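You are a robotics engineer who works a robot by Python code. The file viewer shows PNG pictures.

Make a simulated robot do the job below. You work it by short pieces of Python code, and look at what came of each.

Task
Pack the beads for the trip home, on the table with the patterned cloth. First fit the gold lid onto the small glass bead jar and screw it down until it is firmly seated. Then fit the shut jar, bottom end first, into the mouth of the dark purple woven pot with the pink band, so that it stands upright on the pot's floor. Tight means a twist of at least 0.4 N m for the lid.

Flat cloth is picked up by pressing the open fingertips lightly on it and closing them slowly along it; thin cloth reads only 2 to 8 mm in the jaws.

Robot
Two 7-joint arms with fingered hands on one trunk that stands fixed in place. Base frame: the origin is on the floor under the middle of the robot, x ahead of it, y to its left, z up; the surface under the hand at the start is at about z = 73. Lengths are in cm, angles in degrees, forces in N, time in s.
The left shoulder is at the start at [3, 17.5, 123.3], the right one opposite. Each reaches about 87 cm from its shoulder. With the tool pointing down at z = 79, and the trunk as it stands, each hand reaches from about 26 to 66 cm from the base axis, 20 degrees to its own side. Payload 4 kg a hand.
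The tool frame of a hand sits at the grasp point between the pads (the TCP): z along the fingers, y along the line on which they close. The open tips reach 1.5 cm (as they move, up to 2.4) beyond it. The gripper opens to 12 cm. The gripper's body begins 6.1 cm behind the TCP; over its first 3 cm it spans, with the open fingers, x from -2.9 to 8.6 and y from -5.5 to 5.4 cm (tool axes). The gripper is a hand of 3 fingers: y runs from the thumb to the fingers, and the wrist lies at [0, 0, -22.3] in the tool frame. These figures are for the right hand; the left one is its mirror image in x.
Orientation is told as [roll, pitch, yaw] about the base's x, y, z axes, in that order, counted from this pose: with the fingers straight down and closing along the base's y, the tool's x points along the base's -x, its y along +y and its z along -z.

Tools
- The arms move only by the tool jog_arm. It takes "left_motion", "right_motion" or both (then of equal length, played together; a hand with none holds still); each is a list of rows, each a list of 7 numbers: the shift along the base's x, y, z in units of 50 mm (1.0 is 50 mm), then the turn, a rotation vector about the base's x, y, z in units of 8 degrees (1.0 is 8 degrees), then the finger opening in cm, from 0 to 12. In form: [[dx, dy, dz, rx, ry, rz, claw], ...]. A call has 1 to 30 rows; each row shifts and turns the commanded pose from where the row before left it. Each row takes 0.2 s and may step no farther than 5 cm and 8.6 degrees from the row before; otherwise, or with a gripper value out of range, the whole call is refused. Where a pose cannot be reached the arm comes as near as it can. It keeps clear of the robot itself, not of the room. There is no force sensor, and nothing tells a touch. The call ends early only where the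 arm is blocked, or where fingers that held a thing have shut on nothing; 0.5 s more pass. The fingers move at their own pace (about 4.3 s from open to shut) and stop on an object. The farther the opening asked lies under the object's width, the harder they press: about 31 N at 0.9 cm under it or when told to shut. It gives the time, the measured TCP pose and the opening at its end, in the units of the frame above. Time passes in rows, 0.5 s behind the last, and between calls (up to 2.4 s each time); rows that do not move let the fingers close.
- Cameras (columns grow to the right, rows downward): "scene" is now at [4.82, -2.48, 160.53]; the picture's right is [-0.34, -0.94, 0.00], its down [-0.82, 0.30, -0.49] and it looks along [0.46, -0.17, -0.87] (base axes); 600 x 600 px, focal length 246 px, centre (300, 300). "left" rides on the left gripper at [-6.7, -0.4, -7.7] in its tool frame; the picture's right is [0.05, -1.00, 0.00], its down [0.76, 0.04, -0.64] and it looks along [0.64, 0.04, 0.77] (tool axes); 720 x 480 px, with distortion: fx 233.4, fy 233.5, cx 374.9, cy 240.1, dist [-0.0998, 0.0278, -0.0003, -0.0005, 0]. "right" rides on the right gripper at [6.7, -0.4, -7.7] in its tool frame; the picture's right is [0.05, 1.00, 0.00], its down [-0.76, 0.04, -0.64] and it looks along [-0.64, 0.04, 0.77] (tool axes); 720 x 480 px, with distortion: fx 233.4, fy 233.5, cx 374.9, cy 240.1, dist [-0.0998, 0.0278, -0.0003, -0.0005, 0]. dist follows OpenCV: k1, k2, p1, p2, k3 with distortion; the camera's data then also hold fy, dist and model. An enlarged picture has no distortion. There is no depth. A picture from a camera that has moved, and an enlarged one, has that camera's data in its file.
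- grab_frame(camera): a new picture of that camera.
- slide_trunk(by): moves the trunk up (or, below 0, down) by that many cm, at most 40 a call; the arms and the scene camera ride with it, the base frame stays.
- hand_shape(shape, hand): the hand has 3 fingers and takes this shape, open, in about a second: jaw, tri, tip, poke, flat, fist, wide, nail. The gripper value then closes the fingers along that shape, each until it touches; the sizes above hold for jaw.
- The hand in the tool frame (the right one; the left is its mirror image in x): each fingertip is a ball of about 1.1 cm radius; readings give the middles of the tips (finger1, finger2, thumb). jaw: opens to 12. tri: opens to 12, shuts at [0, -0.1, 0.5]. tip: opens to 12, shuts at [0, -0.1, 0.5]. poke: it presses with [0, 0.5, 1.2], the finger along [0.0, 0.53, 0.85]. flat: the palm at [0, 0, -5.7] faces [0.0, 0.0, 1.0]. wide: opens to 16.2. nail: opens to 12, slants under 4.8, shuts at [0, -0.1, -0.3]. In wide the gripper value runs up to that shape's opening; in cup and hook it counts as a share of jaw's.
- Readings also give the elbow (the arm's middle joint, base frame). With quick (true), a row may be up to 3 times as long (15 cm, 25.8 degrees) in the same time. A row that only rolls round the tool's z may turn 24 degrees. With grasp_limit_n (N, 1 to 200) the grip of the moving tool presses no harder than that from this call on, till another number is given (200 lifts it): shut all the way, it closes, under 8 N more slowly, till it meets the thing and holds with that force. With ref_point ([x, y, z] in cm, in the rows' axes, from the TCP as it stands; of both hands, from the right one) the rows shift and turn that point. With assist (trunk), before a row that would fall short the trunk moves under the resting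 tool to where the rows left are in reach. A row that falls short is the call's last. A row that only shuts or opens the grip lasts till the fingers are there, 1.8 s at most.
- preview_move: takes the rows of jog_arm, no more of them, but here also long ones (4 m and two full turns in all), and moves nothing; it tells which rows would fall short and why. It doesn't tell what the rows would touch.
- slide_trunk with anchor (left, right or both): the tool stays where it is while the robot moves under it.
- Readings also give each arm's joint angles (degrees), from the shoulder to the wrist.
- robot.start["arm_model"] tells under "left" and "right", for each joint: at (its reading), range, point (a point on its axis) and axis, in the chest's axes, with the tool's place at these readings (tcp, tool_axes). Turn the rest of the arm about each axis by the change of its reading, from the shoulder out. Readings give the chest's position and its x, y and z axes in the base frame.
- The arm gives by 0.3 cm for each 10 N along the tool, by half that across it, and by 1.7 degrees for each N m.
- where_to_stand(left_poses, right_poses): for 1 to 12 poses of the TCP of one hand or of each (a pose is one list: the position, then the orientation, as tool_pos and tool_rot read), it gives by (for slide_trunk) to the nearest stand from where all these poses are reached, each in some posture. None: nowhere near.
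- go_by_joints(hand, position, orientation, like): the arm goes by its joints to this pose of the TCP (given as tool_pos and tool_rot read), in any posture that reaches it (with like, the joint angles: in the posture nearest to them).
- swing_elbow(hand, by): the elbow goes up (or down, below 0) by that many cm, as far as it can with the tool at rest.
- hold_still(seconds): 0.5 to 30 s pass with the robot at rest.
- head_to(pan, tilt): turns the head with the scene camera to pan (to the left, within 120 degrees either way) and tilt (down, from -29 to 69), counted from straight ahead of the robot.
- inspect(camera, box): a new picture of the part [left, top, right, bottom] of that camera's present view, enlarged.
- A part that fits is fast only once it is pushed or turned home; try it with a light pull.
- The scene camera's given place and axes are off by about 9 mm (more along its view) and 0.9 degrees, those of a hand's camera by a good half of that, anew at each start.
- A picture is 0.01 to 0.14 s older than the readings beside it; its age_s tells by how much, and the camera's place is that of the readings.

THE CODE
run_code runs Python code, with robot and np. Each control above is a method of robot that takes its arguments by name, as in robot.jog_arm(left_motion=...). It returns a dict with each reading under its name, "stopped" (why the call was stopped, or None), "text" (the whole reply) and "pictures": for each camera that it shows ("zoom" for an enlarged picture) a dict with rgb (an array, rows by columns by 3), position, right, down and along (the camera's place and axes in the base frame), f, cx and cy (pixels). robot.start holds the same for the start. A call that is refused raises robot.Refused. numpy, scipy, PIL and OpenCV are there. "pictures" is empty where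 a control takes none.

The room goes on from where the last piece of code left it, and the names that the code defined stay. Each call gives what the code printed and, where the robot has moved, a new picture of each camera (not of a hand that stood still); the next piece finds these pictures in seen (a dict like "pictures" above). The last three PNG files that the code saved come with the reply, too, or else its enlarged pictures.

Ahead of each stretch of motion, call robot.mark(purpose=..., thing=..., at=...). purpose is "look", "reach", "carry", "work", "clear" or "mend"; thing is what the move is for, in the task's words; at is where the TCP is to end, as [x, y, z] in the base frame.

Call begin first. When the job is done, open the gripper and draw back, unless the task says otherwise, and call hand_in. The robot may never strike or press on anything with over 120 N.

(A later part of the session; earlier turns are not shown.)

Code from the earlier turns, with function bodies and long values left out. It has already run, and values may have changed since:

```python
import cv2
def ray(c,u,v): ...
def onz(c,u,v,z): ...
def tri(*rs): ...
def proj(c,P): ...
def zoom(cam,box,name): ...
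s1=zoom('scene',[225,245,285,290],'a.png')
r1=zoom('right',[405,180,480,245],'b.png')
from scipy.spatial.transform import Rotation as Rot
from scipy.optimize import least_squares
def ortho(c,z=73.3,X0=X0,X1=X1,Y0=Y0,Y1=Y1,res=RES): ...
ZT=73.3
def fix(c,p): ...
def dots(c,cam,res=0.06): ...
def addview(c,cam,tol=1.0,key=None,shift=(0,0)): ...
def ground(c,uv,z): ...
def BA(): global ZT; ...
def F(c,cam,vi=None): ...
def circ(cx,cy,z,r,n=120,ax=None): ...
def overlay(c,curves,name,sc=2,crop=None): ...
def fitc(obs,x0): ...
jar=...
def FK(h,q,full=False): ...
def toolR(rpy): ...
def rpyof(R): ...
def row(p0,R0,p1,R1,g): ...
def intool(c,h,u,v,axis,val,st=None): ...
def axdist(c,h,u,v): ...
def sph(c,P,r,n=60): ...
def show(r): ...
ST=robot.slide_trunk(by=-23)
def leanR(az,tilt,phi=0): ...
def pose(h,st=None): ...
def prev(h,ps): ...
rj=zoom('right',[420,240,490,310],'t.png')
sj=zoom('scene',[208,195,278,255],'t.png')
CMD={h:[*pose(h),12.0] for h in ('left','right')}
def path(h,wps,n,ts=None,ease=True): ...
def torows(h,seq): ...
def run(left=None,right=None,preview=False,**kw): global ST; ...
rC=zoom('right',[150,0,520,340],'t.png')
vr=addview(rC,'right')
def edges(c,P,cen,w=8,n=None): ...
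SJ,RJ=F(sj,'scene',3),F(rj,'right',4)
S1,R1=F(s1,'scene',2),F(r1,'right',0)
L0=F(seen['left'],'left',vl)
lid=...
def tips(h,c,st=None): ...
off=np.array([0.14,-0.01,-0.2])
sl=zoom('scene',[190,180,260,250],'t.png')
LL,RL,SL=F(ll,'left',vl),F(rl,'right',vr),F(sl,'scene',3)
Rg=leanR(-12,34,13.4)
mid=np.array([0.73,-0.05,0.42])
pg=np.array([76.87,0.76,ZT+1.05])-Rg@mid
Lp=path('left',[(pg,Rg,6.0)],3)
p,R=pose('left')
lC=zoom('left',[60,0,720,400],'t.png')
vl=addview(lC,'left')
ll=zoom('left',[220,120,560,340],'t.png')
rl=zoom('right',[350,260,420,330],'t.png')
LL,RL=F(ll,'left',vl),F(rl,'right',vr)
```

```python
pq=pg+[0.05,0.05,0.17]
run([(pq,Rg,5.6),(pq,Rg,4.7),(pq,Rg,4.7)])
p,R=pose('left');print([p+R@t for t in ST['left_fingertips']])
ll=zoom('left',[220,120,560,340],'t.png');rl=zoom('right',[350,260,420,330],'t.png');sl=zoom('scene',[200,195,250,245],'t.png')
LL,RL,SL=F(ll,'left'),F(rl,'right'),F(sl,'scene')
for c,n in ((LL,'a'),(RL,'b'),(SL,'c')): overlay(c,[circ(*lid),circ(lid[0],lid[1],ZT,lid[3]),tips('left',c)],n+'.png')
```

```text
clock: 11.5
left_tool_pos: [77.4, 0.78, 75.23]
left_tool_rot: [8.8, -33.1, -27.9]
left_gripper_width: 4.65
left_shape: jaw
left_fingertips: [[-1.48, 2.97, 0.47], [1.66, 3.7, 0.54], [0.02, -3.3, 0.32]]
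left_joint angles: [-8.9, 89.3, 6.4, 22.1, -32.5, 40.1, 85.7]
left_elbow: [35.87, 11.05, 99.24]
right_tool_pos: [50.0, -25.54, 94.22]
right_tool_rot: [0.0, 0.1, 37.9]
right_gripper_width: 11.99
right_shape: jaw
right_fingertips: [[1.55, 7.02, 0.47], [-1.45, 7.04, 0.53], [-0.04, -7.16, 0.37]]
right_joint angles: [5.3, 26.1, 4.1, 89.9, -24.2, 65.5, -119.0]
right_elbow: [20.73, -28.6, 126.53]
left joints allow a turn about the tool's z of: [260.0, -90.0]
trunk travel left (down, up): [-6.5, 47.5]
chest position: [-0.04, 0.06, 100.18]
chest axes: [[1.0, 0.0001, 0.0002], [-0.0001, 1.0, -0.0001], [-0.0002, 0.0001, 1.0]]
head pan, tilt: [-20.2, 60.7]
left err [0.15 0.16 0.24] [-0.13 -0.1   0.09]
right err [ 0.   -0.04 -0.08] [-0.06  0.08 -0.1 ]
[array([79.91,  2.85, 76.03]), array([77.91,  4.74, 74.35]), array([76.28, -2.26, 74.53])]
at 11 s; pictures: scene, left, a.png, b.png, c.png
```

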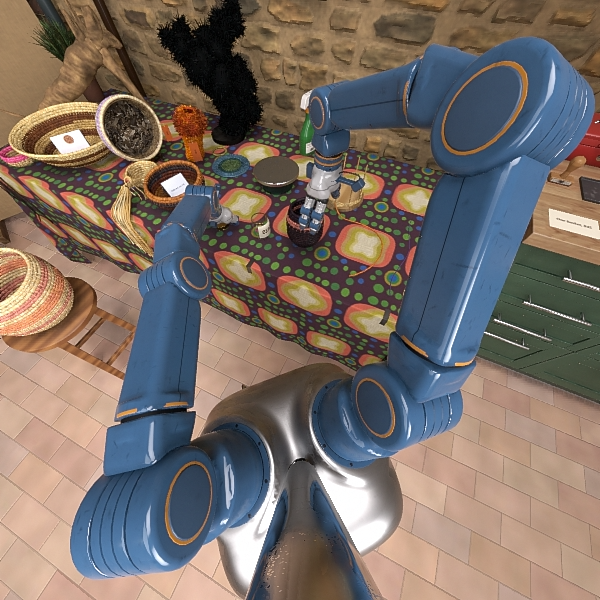

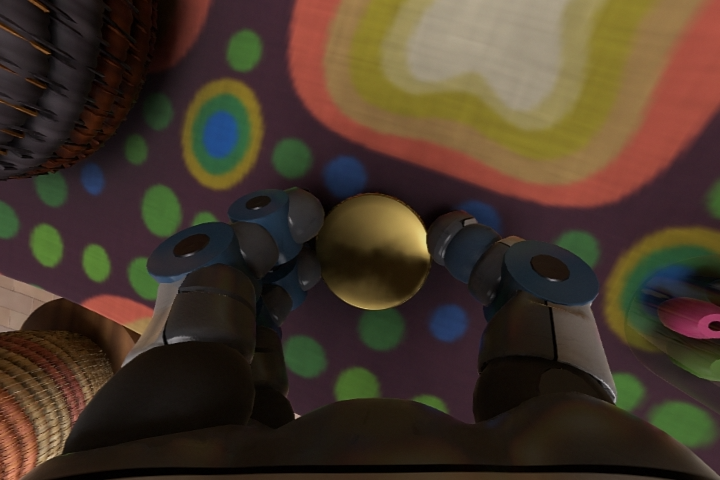

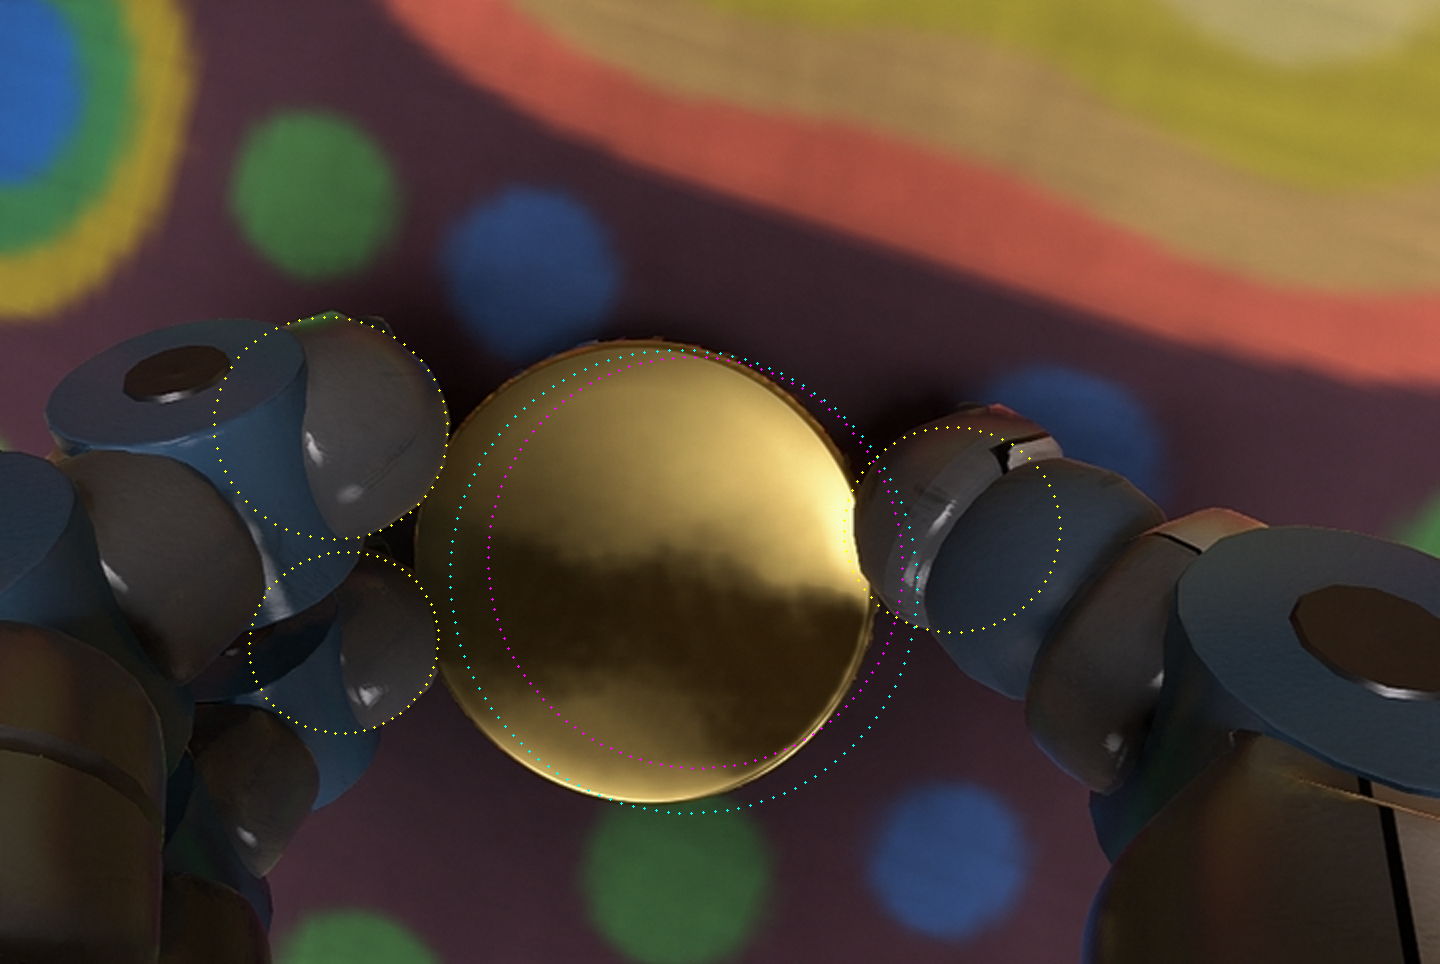

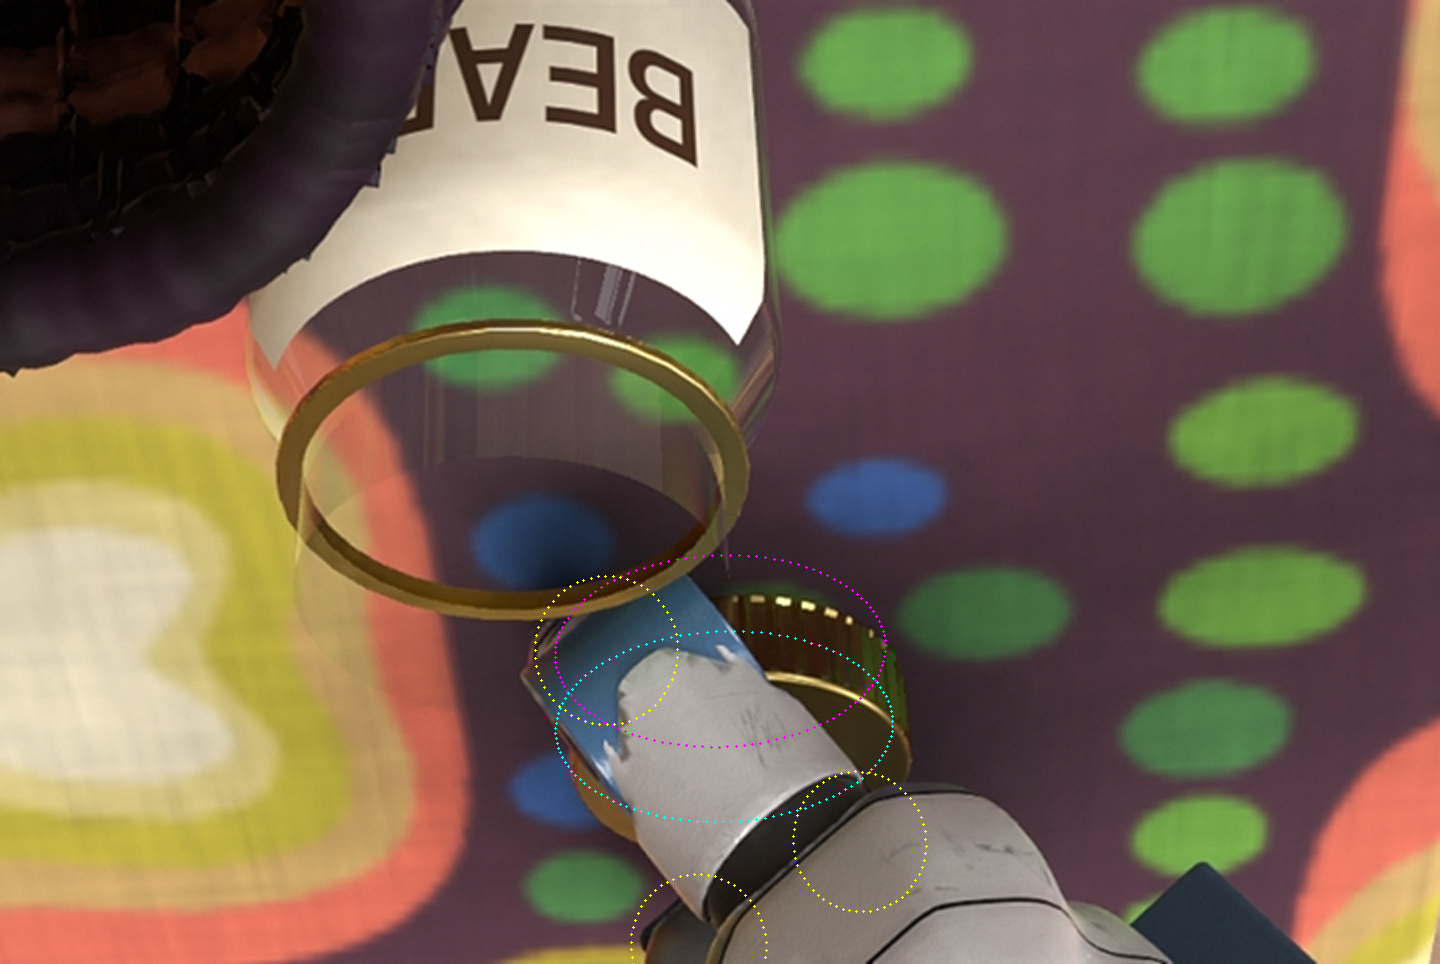

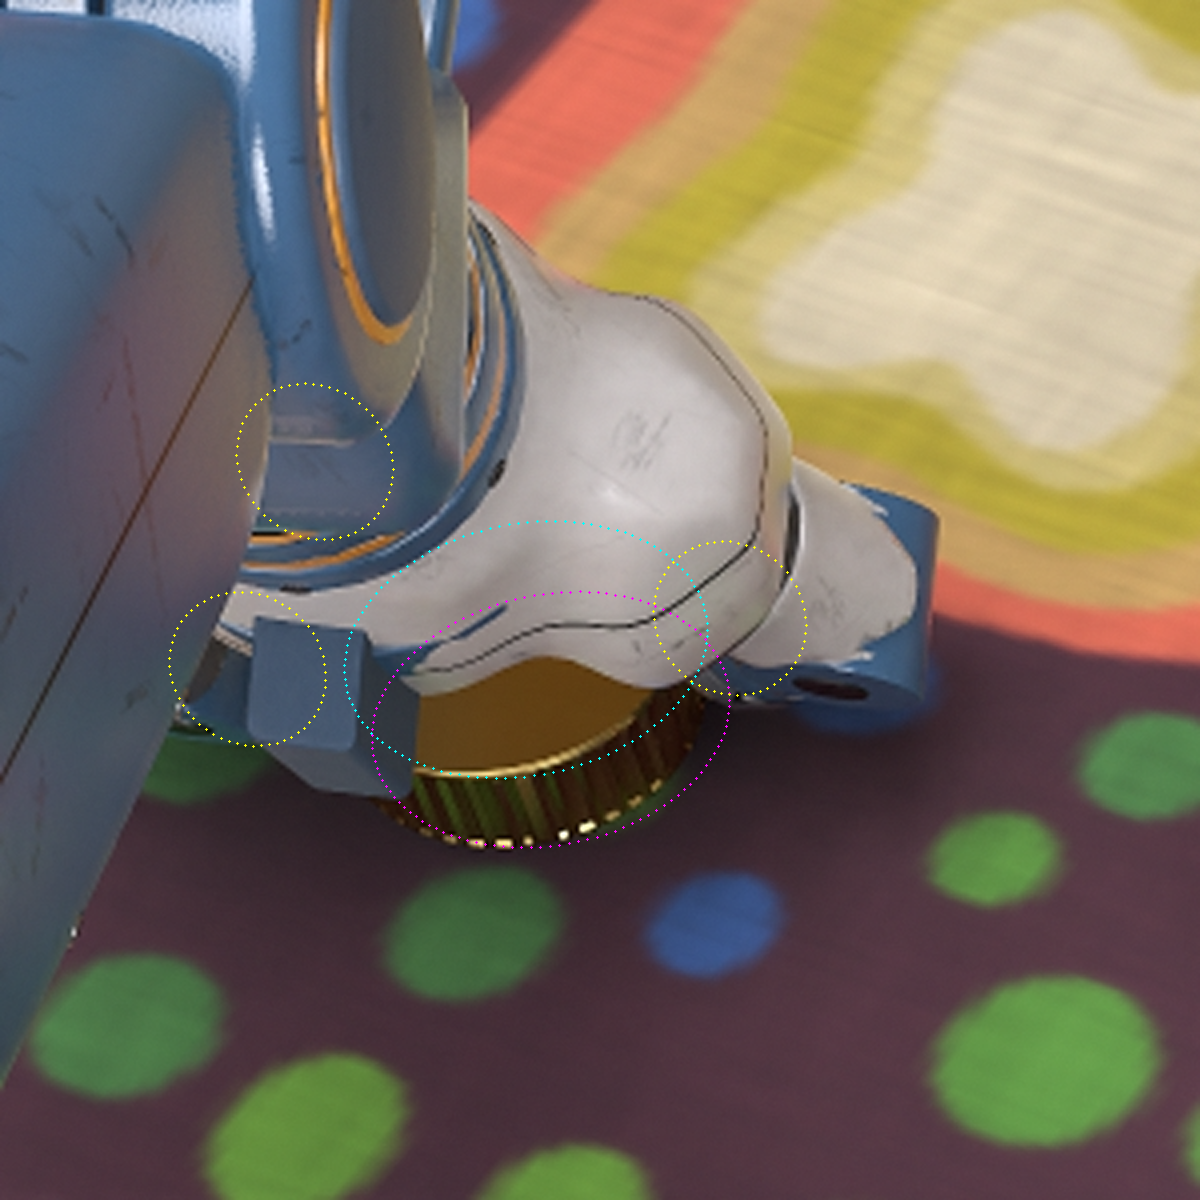

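```python
ST_grasp=ST;ll_grasp=ll
robot.mark(purpose='carry',thing='gold lid',at=[68.0,-11.7,83.0])
run(path('left',[(pq+[-1.0,-0.3,3.2],Rg,4.7)],4))
p,R=pose('left');print([p+R@t for t in ST['left_fingertips']])
lC=zoom('left',[60,0,720,400],'t.png');vl=addview(lC,'left');rC=zoom('right',[150,0,520,340],'t.png');vr=addview(rC,'right');sC=zoom('scene',[190,170,400,330],'t.png');vs=addview(sC,'scene');BA()
ll=zoom('left',[220,120,560,340],'a.png');rl=zoom('right',[340,250,440,350],'b.png');sl=zoom('scene',[205,180,280,255],'c.png')
LL,RL,SL=F(ll,'left',vl),F(rl,'right',vr),F(sl,'scene',vs)
```

```text
clock: 13.0
left_tool_pos: [76.49, 0.3, 78.25]
left_tool_rot: [8.9, -33.0, -28.0]
left_gripper_width: 4.77
left_shape: jaw
left_fingertips: [[-1.49, 3.49, 0.5], [1.53, 3.52, 0.62], [-0.05, -3.6, 0.32]]
left_joint angles: [-10.5, 80.2, 3.5, 36.3, -33.6, 36.2, 91.4]
left_elbow: [35.79, 12.61, 104.4]
right_tool_pos: [50.06, -25.54, 94.18]
right_tool_rot: [0.0, 0.1, 37.9]
right_gripper_width: 11.99
right_shape: jaw
right_fingertips: [[1.55, 7.02, 0.47], [-1.45, 7.04, 0.53], [-0.04, -7.16, 0.37]]
right_joint angles: [5.2, 26.1, 4.1, 89.9, -24.2, 65.6, -119.0]
right_elbow: [20.73, -28.6, 126.53]
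left joints allow a turn about the tool's z of: [270.0, -90.0]
trunk travel left (down, up): [-6.5, 47.5]
chest position: [0.01, 0.02, 100.17]
chest axes: [[1.0, 0.0001, -0.0005], [-0.0001, 1.0, 0.0], [0.0005, 0.0, 1.0]]
head pan, tilt: [-20.2, 60.7]
left err [ 0.24 -0.02  0.06] [-0.01 -0.05  0.04]
right err [ 0.06 -0.04 -0.12] [-0.06  0.08 -0.1 ]
[array([79.23,  2.84, 79.1 ]), array([77.07,  4.04, 77.36]), array([75.3 , -3.04, 77.54])]
left 10 10 92
right 42 42 94
scene 61 61 94
scene [-0.33  0.68 -1.3  -0.09  0.33 -0.  ] [0.13 0.11 0.15 0.06 0.08 0.11]
left [-0.12 -0.    0.44 -0.13  0.36 -0.21] [0.09 0.09 0.12 0.08 0.07 0.12]
right [-0.1   0.44 -0.54  0.32  0.19  0.52] [0.07 0.1  0.1  0.05 0.09 0.1 ]
ZT 73.1154359735302 0.12467767735265199
0 right 73 med 0.005 [-0.    0.03  0.   -0.07 -0.   -0.  ]
1 left 30 med 0.005 [-0.   -0.02 -0.01  0.04 -0.01 -0.02]
2 scene 80 med 0.004 [-0.    0.    0.02 -0.01  0.    0.  ]
3 scene 73 med 0.003 [ 0.    0.   -0.02  0.    0.   -0.  ]
4 right 39 med 0.005 [ 0.   -0.02  0.02 -0.02 -0.01  0.04]
5 left 18 med 0.005 [-0.01  0.01  0.01 -0.03  0.02 -0.01]
6 left 13 med 0.006 [ 0.04 -0.05 -0.01  0.02  0.06  0.03]
7 right 41 med 0.005 [-0.03  0.02  0.    0.01 -0.06 -0.04]
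8 left 11 med 0.006 [-0.01  0.02 -0.02  0.   -0.01 -0.01]
9 left 8 med 0.004 [-0.03 -0.03 -0.01  0.02 -0.04 -0.01]
10 left 10 med 0.005 [ 0.01  0.07  0.04 -0.05 -0.01  0.01]
11 right 42 med 0.007 [ 0.03 -0.02 -0.03  0.1   0.07  0.03]
12 scene 61 med 0.004 [-0.   -0.   -0.01  0.01 -0.   -0.  ]
at 13 s; pictures: scene, left, a.png, b.png, c.png
```

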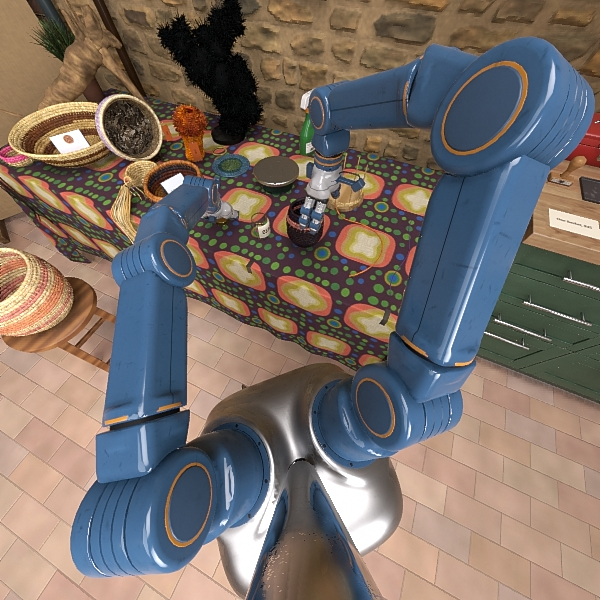

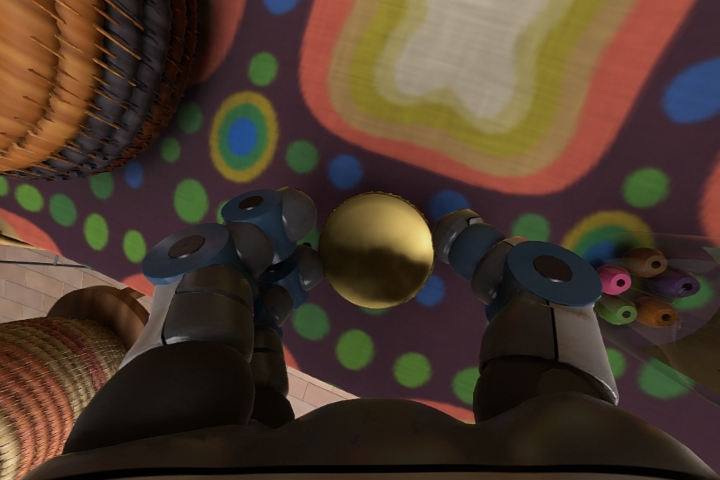

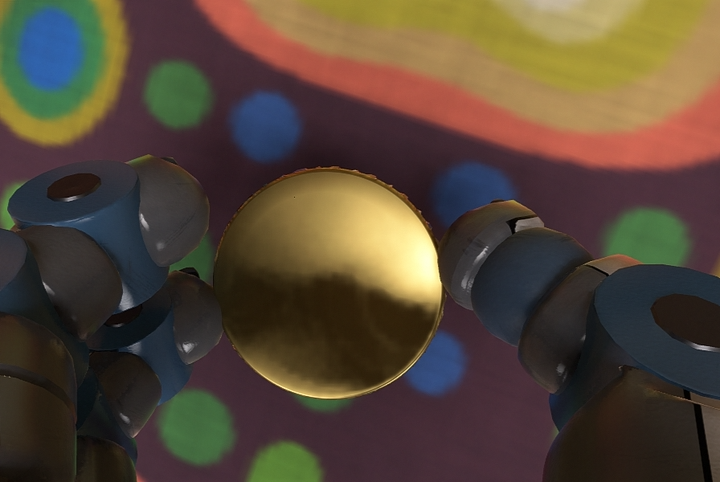

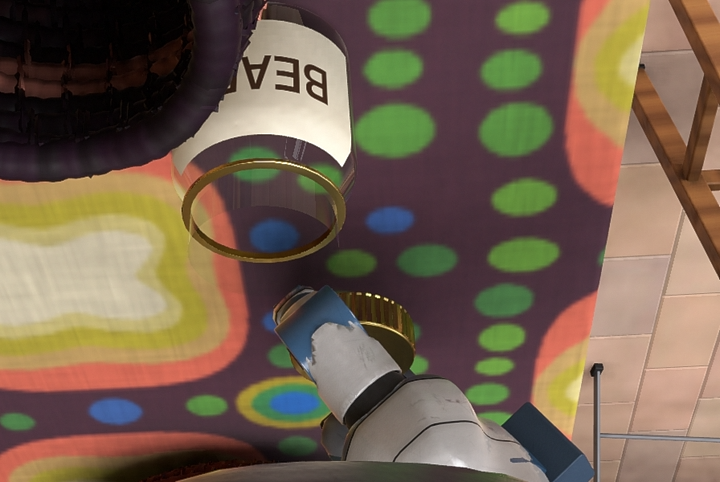

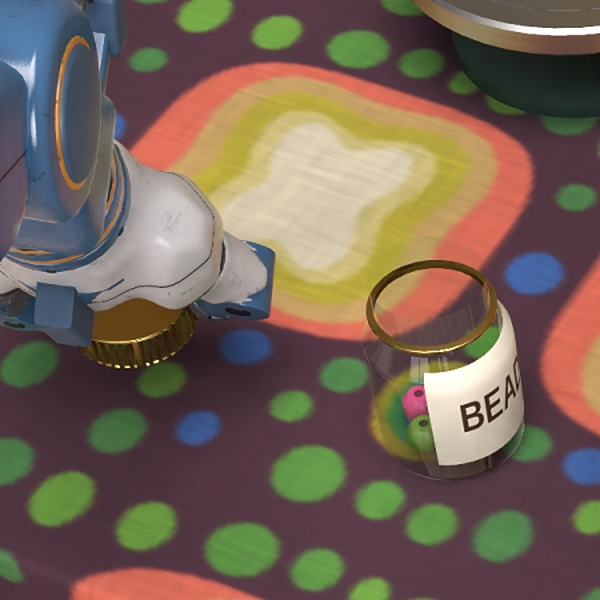

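```python
rn=zoom('right',[345,272,400,318],'t.png');sn=zoom('scene',[240,202,282,244],'t.png')
RN,SN=F(rn,'right',vr),F(sn,'scene',vs);RJ=F(rj,'right',4);R1=F(r1,'right',0)
jar=fitc([(RL,[(181,211),(346,210),(263,158),(262,263)]),(SL,[(366,310),(498,304),(435,260),(428,357)]),(RJ,[(262,372),(502,345),(405,285),(360,434)])],jar)
# ring as a short cylinder: upper and lower edge
def sil(c,x,uv,h,ax=None):
    P=np.vstack([circ(x[0],x[1],x[2],x[3],180,ax),circ(*(x[:3]-h*(np.array([0,0,1]) if ax is None else ax)),x[3],180,ax)])
    hull=cv2.convexHull(proj(c,P).astype(np.float32),returnPoints=False)[:,0];H=proj(c,P)[hull]
    e=np.roll(H,-1,0)-H;n=np.stack([e[:,1],-e[:,0]],1);n/=np.linalg.norm(n,axis=1)[:,None]
    if ((H-H.mean(0))*n).sum()<0:n=-n
    return (np.einsum('ijk,jk->ij',np.array(uv,float)[:,None]-H[None],n)).max(1)*np.linalg.norm(x[:3]-c['position'])/c['f']
obs=[(RL,[(181,211),(346,210),(263,158),(262,263)]),(SL,[(366,310),(498,304),(435,260),(428,357)]),(RJ,[(262,372),(502,345),(405,285),(360,434)]),(R1,[(183,260),(354,240),(280,178),(255,322)])]
s=least_squares(lambda x:np.concatenate([sil(c,x,uv,0.15) for c,uv in obs]),jar);jar=s.x;print(jar,s.fun)
for c,n in ((RN,'a'),(SN,'b')):
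    d=dict(c);g=c['rgb'].astype(float);d['rgb']=np.clip(g+3*(cv2.GaussianBlur(g,(0,0),1.5)-cv2.GaussianBlur(g,(0,0),8)),0,255).astype(np.uint8)
    overlay(d,[circ(*jar,60),circ(jar[0],jar[1],jar[2]+1.25,2.33,40)],n+'.png')
```

```text
[ 67.64 -11.25  80.47   2.75] 0.229
[ 67.72 -11.23  80.49   2.69] [ 0.03  0.   -0.03  0.02 -0.06  0.1  -0.11  0.18 -0.02  0.02 -0.06  0.04
 -0.04  0.01 -0.12  0.06]
at 13 s; pictures: t.png, a.png, b.png
```

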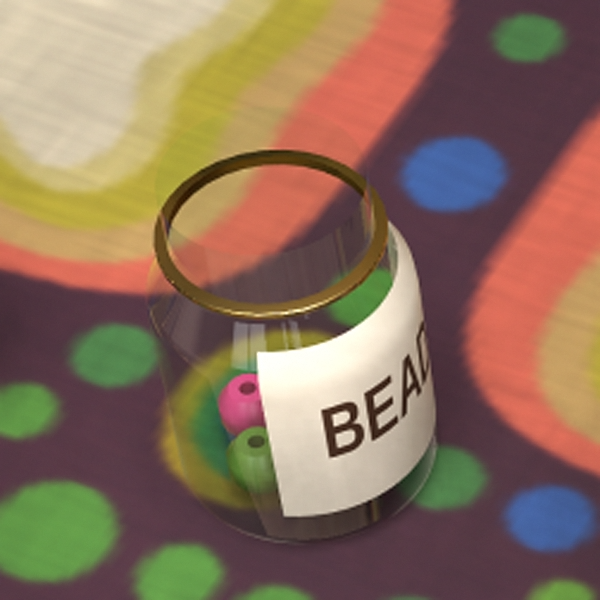

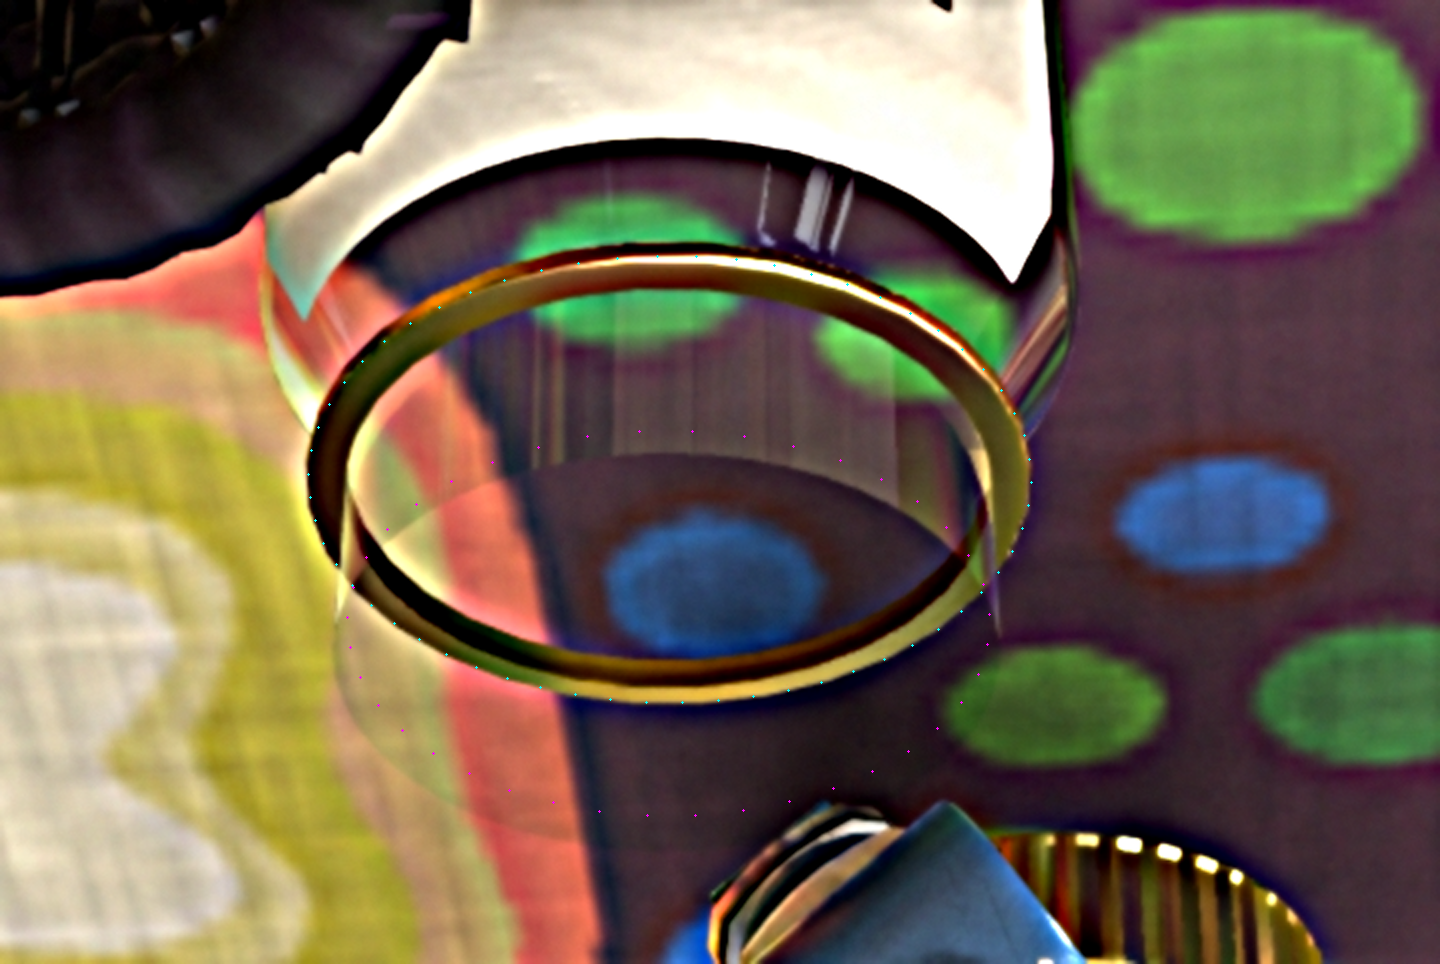

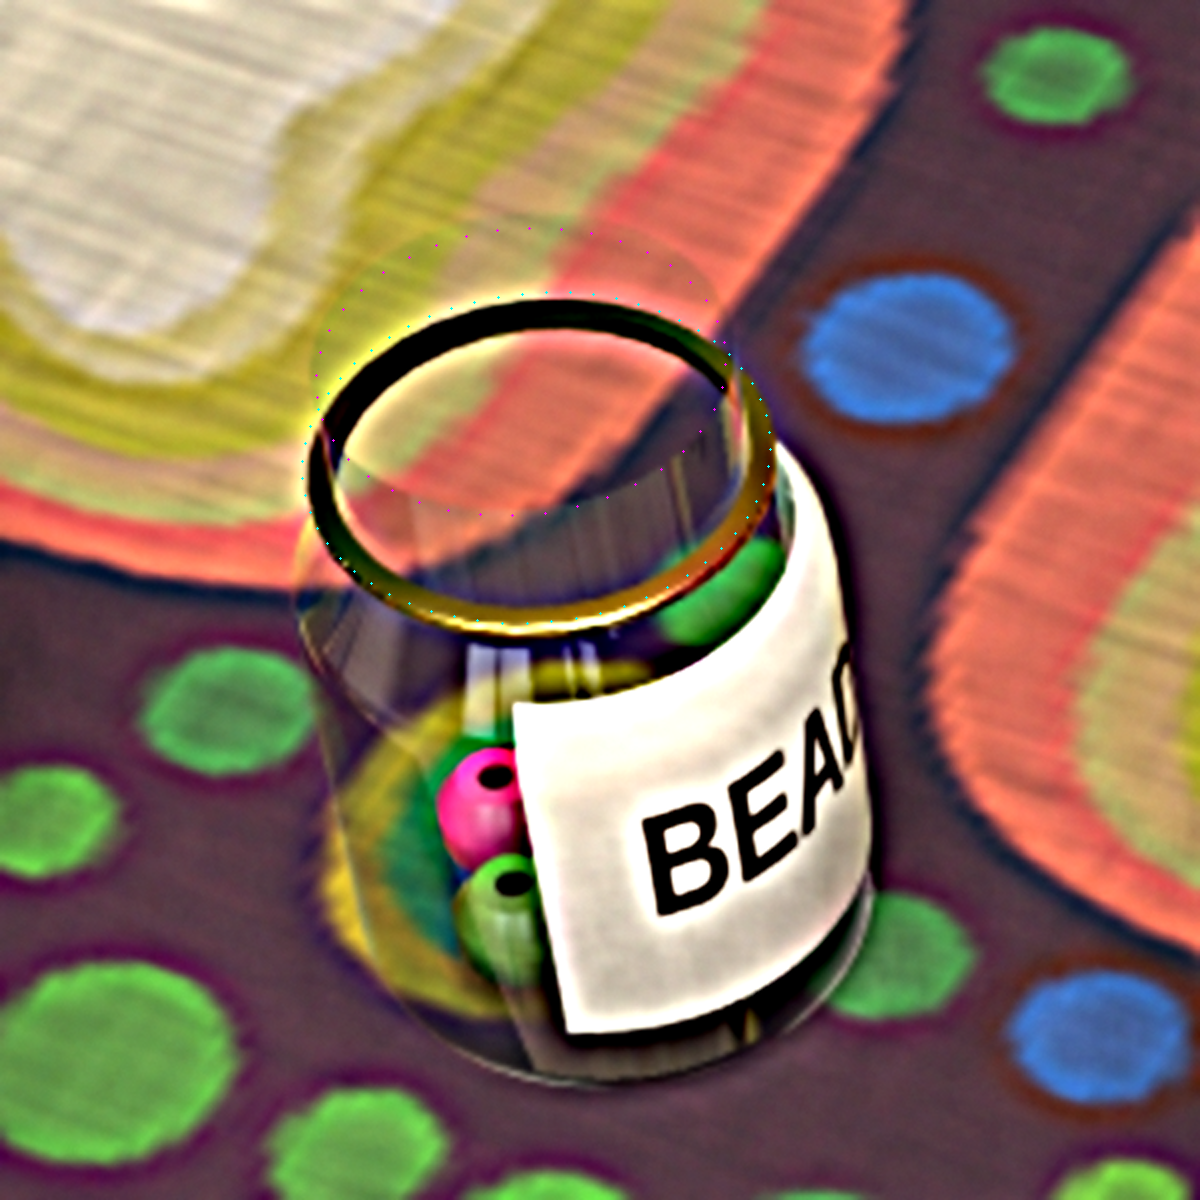

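```python
def axof(t): a=np.array([np.tan(np.radians(t[0])),np.tan(np.radians(t[1])),1]);return a/np.linalg.norm(a)
LR,LH=2.67,1.45
def fitlid(obs,x0,tp=3):
    f=lambda x:np.concatenate([sil(c,np.r_[x[:3],LR],uv,LH,axof(x[3:]))/w for c,uv,w in obs]+[x[3:]/tp])
    s=least_squares(f,x0,loss='soft_l1',diff_step=None,x_scale=1.0);print('lid',s.x,'res',np.abs(s.fun).max());return s.x
obs=[(LL,[(214,282),(444,290),(328,167),(330,399),(246,201),(409,200),(249,365),(411,364)],.02),(RL,[(357,292),(385,297),(405,311),(415,345)],.06),(SL,[(130,367),(160,361),(185,344),(95,358),(196,322)],.06)]
lp=fitlid(obs,[76.2,0.5,77.5,0,0])
p,R=pose('left');lid_t=R.T@(lp[:3]-p);ax_t=R.T@axof(lp[3:]);print(lid_t,ax_t,toolR(ST_grasp['left_tool_rot'])[2])
Rj=Rot.from_euler('z',-6,degrees=True).as_matrix()@Rg
pj=np.array([jar[0],jar[1],84.1])-Rj@lid_t;print(pj)
p0=CMD['left'][0]
Lp=path('left',[([*(p0[:2]*.6+pj[:2]*.4),pj[2]-0.6],Rot.from_euler('z',-3,degrees=True).as_matrix()@Rg,4.7),([*(p0[:2]*.3+pj[:2]*.7),pj[2]+0.4],Rot.from_euler('z',-4.6,degrees=True).as_matrix()@Rg,4.7),(pj,Rj,4.7)],11)
run(Lp,preview=True)
robot.mark(purpose='carry',thing='gold lid',at=[float(pj[0]),float(pj[1]),float(pj[2]-1.6)])
run(Lp)
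def allviews():
    global vl,vr,vs
    vl=addview(zoom('left',[60,0,720,400],'t.png'),'left');vr=addview(zoom('right',[150,0,520,340],'t.png'),'right');vs=addview(zoom('scene',[190,170,400,330],'t.png'),'scene')
import io,contextlib
def quietBA():
    b=io.StringIO()
    with contextlib.redirect_stdout(b): BA()
    l=b.getvalue().splitlines();print('\n'.join(l[:4]+l[-3:]))
allviews();quietBA()
ll=zoom('left',[270,170,490,330],'a.png');rl=zoom('right',[330,265,430,350],'b.png');sl=zoom('scene',[230,185,290,245],'c.png')
LL,RL,SL=F(ll,'left',vl),F(rl,'right',vr),F(sl,'scene',vs)
```

```text
lid [76.07  0.61 77.35  2.24 -2.41] res 2.5157616526622077
[0.92 0.   0.48] [-0.59  0.11 -0.8 ] [-0.55  0.13 -0.83]
[ 68.11 -11.58  85.  ]
every row is in reach
left fingertips at the last pose, as now bent (base frame): [[71.2, -9.4, 85.7], [69.2, -7.9, 84.1], [66.6, -14.8, 84.2]]
clock: 15.7
left_tool_pos: [68.14, -11.75, 84.86]
left_tool_rot: [8.9, -33.0, -34.0]
left_gripper_width: 4.72
left_shape: jaw
left_fingertips: [[-1.51, 3.25, 0.32], [1.53, 3.52, 0.62], [-0.03, -3.54, 0.33]]
left_joint angles: [-25.2, 67.1, -0.6, 59.7, -38.3, 31.9, 107.1]
left_elbow: [32.08, 8.04, 113.88]
right_tool_pos: [50.06, -25.57, 94.16]
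right_tool_rot: [0.0, 0.1, 37.9]
right_gripper_width: 11.99
right_shape: jaw
right_fingertips: [[1.55, 7.02, 0.47], [-1.45, 7.04, 0.53], [-0.04, -7.16, 0.37]]
right_joint angles: [5.3, 26.2, 4.1, 90.1, -24.3, 65.3, -119.0]
right_elbow: [20.74, -28.55, 126.38]
left joints allow a turn about the tool's z of: [290.0, -110.0]
trunk travel left (down, up): [-6.5, 47.5]
chest position: [-0.04, -0.1, 100.41]
chest axes: [[1.0, 0.0, -0.0004], [0.0, 1.0, 0.0002], [0.0004, -0.0002, 1.0]]
head pan, tilt: [-20.2, 60.7]
left err [ 0.03 -0.17 -0.14] [-0.01 -0.05  0.04]
right err [ 0.06 -0.07 -0.14] [-0.06  0.08 -0.1 ]
left 20 20 94
right 37 37 94
scene 55 55 94
scene [-0.36  0.66 -1.29 -0.09  0.33  0.01] [0.11 0.1  0.13 0.05 0.07 0.09]
left [-0.11  0.03  0.41 -0.13  0.33 -0.22] [0.08 0.08 0.11 0.06 0.06 0.1 ]
right [-0.07  0.47 -0.56  0.34  0.2   0.54] [0.06 0.09 0.09 0.04 0.08 0.08]
ZT 73.16680829681097 0.11211540828058293
13 left 20 med 0.007 [ 0.02  0.02  0.01 -0.01 -0.02 -0.04]
14 right 37 med 0.005 [ 0.02 -0.02 -0.02  0.06  0.06  0.03]
15 scene 55 med 0.003 [-0.    0.   -0.01  0.01 -0.    0.  ]
at 16 s; pictures: scene, left, a.png, b.png, c.png
```

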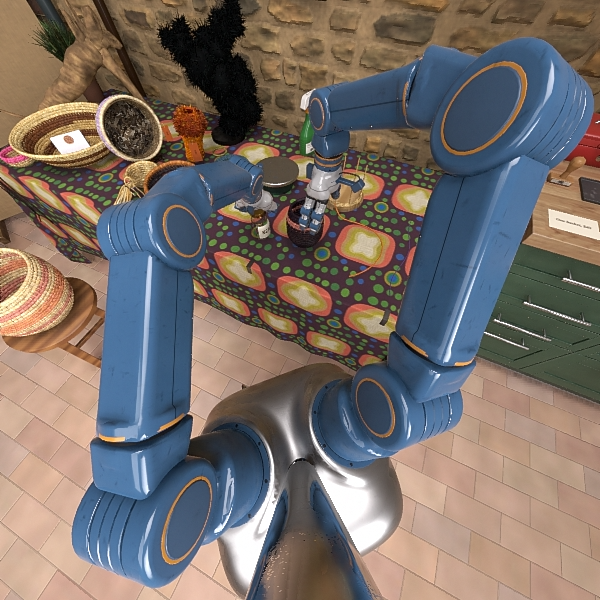

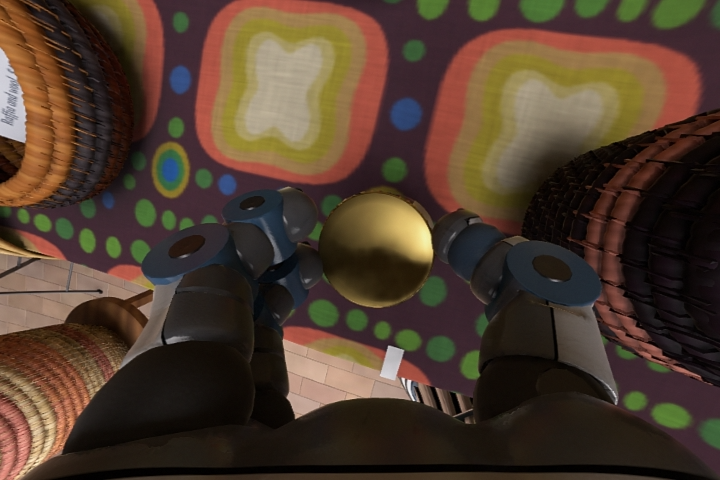

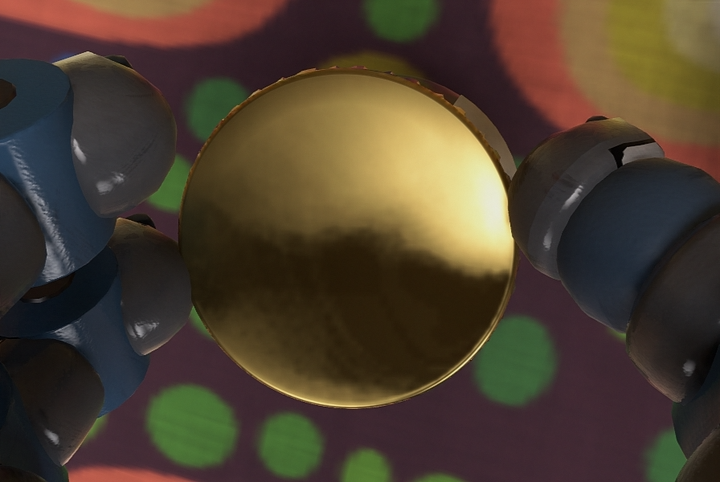

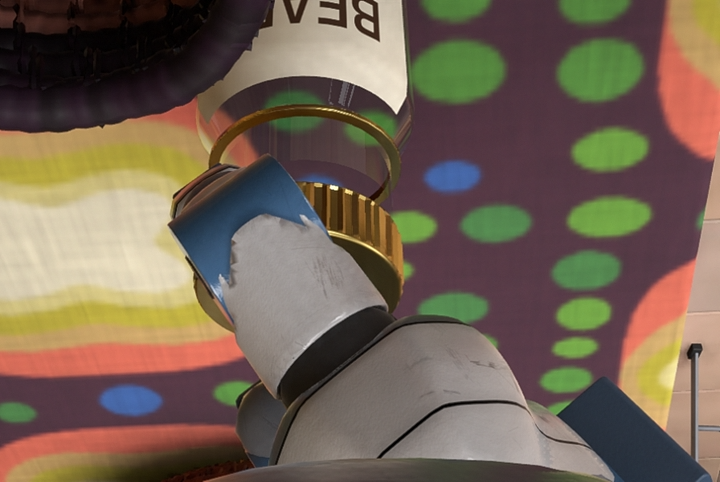

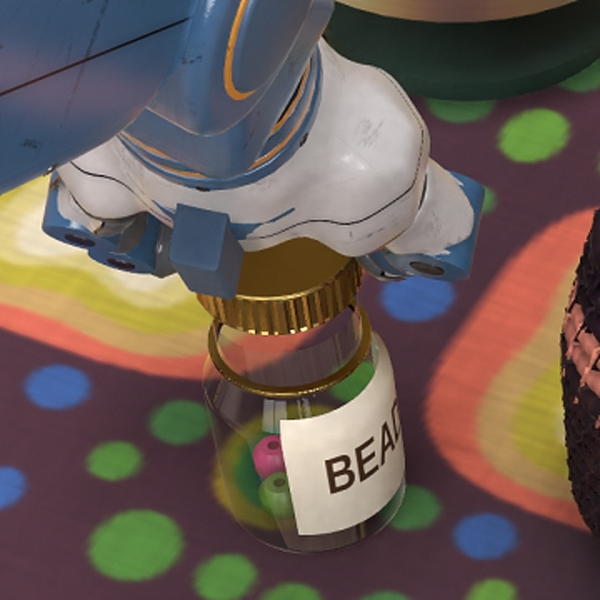

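```python
def refine(c,x,uv,h,ax=None,w=4):
    im=cv2.GaussianBlur(c['rgb'].astype(np.float32),(0,0),0.8);uv=np.array(uv,float)
    g=np.stack([sil(c,x,uv+d,h,ax)-sil(c,x,uv-d,h,ax) for d in np.eye(2)],1);g/=np.linalg.norm(g,axis=1)[:,None];out=[]
    for q,d in zip(uv,g):
        t=np.arange(-w,w+.01,.25);pr=0
        for s in (-2,-1,0,1,2):
            pts=(q+t[:,None]*d+s*np.array([-d[1],d[0]])).astype(np.float32);pr=pr+cv2.remap(im,pts[None,:,0],pts[None,:,1],cv2.INTER_LINEAR)[0]
        k=np.linalg.norm(pr[4:]-pr[:-4],axis=1).argmax()+2;out.append(q+t[k]*d)
    return np.array(out)
RN,SN=F(rn,'right',11),F(sn,'scene',12)
jo=[(RN,[(153,237),(515,237),(333,121),(333,352),(200,161),(467,159),(200,313),(467,313)]),(SN,[(154,239),(388,228),(278,149),(265,320),(190,181),(350,170),(190,298),(360,285)]),(RL,[(305,104),(401,168),(240,120),(370,119),(209,160)]),(SL,[(208,343),(371,332),(285,398),(232,381),(351,373)])]
jo=[(c,refine(c,jar,uv,0.2)) for c,uv in jo]
s=least_squares(lambda x:np.concatenate([sil(c,x[:4],uv,x[4]) for c,uv in jo]),np.r_[jar,.2],loss='soft_l1',f_scale=.03);jar=s.x[:4];print(s.x,s.fun)
p,R=pose('left');x0=np.r_[p+R@lid_t,0,0]
lo=[(LL,[(348,67),(350,408),(228,116),(468,117),(230,359),(467,357),(184,195),(510,285)],.02),(RL,[(310,183),(345,189),(378,205),(397,228),(403,262),(398,300),(196,295),(212,320)],.03),(SL,[(275,335),(240,331),(310,329),(340,313),(358,292),(362,272),(205,309),(220,323)],.03)]
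lo=[(c,refine(c,np.r_[x0[:3],LR],uv,LH),w) for c,uv,w in lo]
for LR in (2.66,2.72,2.69):
  for LH in (1.35,1.45): print(LR,LH);lp=fitlid(lo,x0)
def lidcurves(lp): a=axof(lp[3:]);return [circ(*lp[:3],LR,90,a),circ(*(lp[:3]-LH*a),LR,90,a)]
for c,n in ((LL,'a'),(RL,'b'),(SL,'c')): overlay(c,lidcurves(lp)+[circ(*jar,60)],n+'.png')
```

```text
[ 67.69 -11.24  80.5    2.69   0.09] [ 0.01 -0.   -0.04  0.05 -0.01 -0.1   0.06  0.05 -0.02  0.03 -0.05  0.02
 -0.05 -0.03  0.05  0.07 -0.02 -0.01  0.01 -0.09  0.02 -0.02 -0.03 -0.01
  0.05  0.05]
2.66 1.35
lid [ 67.94 -11.25  84.14  -1.21  -0.81] res 3.9221063761279766
2.66 1.45
lid [ 67.97 -11.24  84.17   0.35  -0.09] res 3.8633775923963936
2.72 1.35
lid [ 67.99 -11.25  84.07   1.61  -0.08] res 5.654726482247507
2.72 1.45
lid [ 68.03 -11.25  84.1    3.48  -0.02] res 5.814212385670381
2.69 1.35
lid [ 67.96 -11.23  84.11  -0.18   0.16] res 4.932074064220137
2.69 1.45
lid [ 67.99 -11.24  84.15   1.65   0.51] res 4.825371435909344
at 16 s; pictures: a.png, b.png, c.png
```

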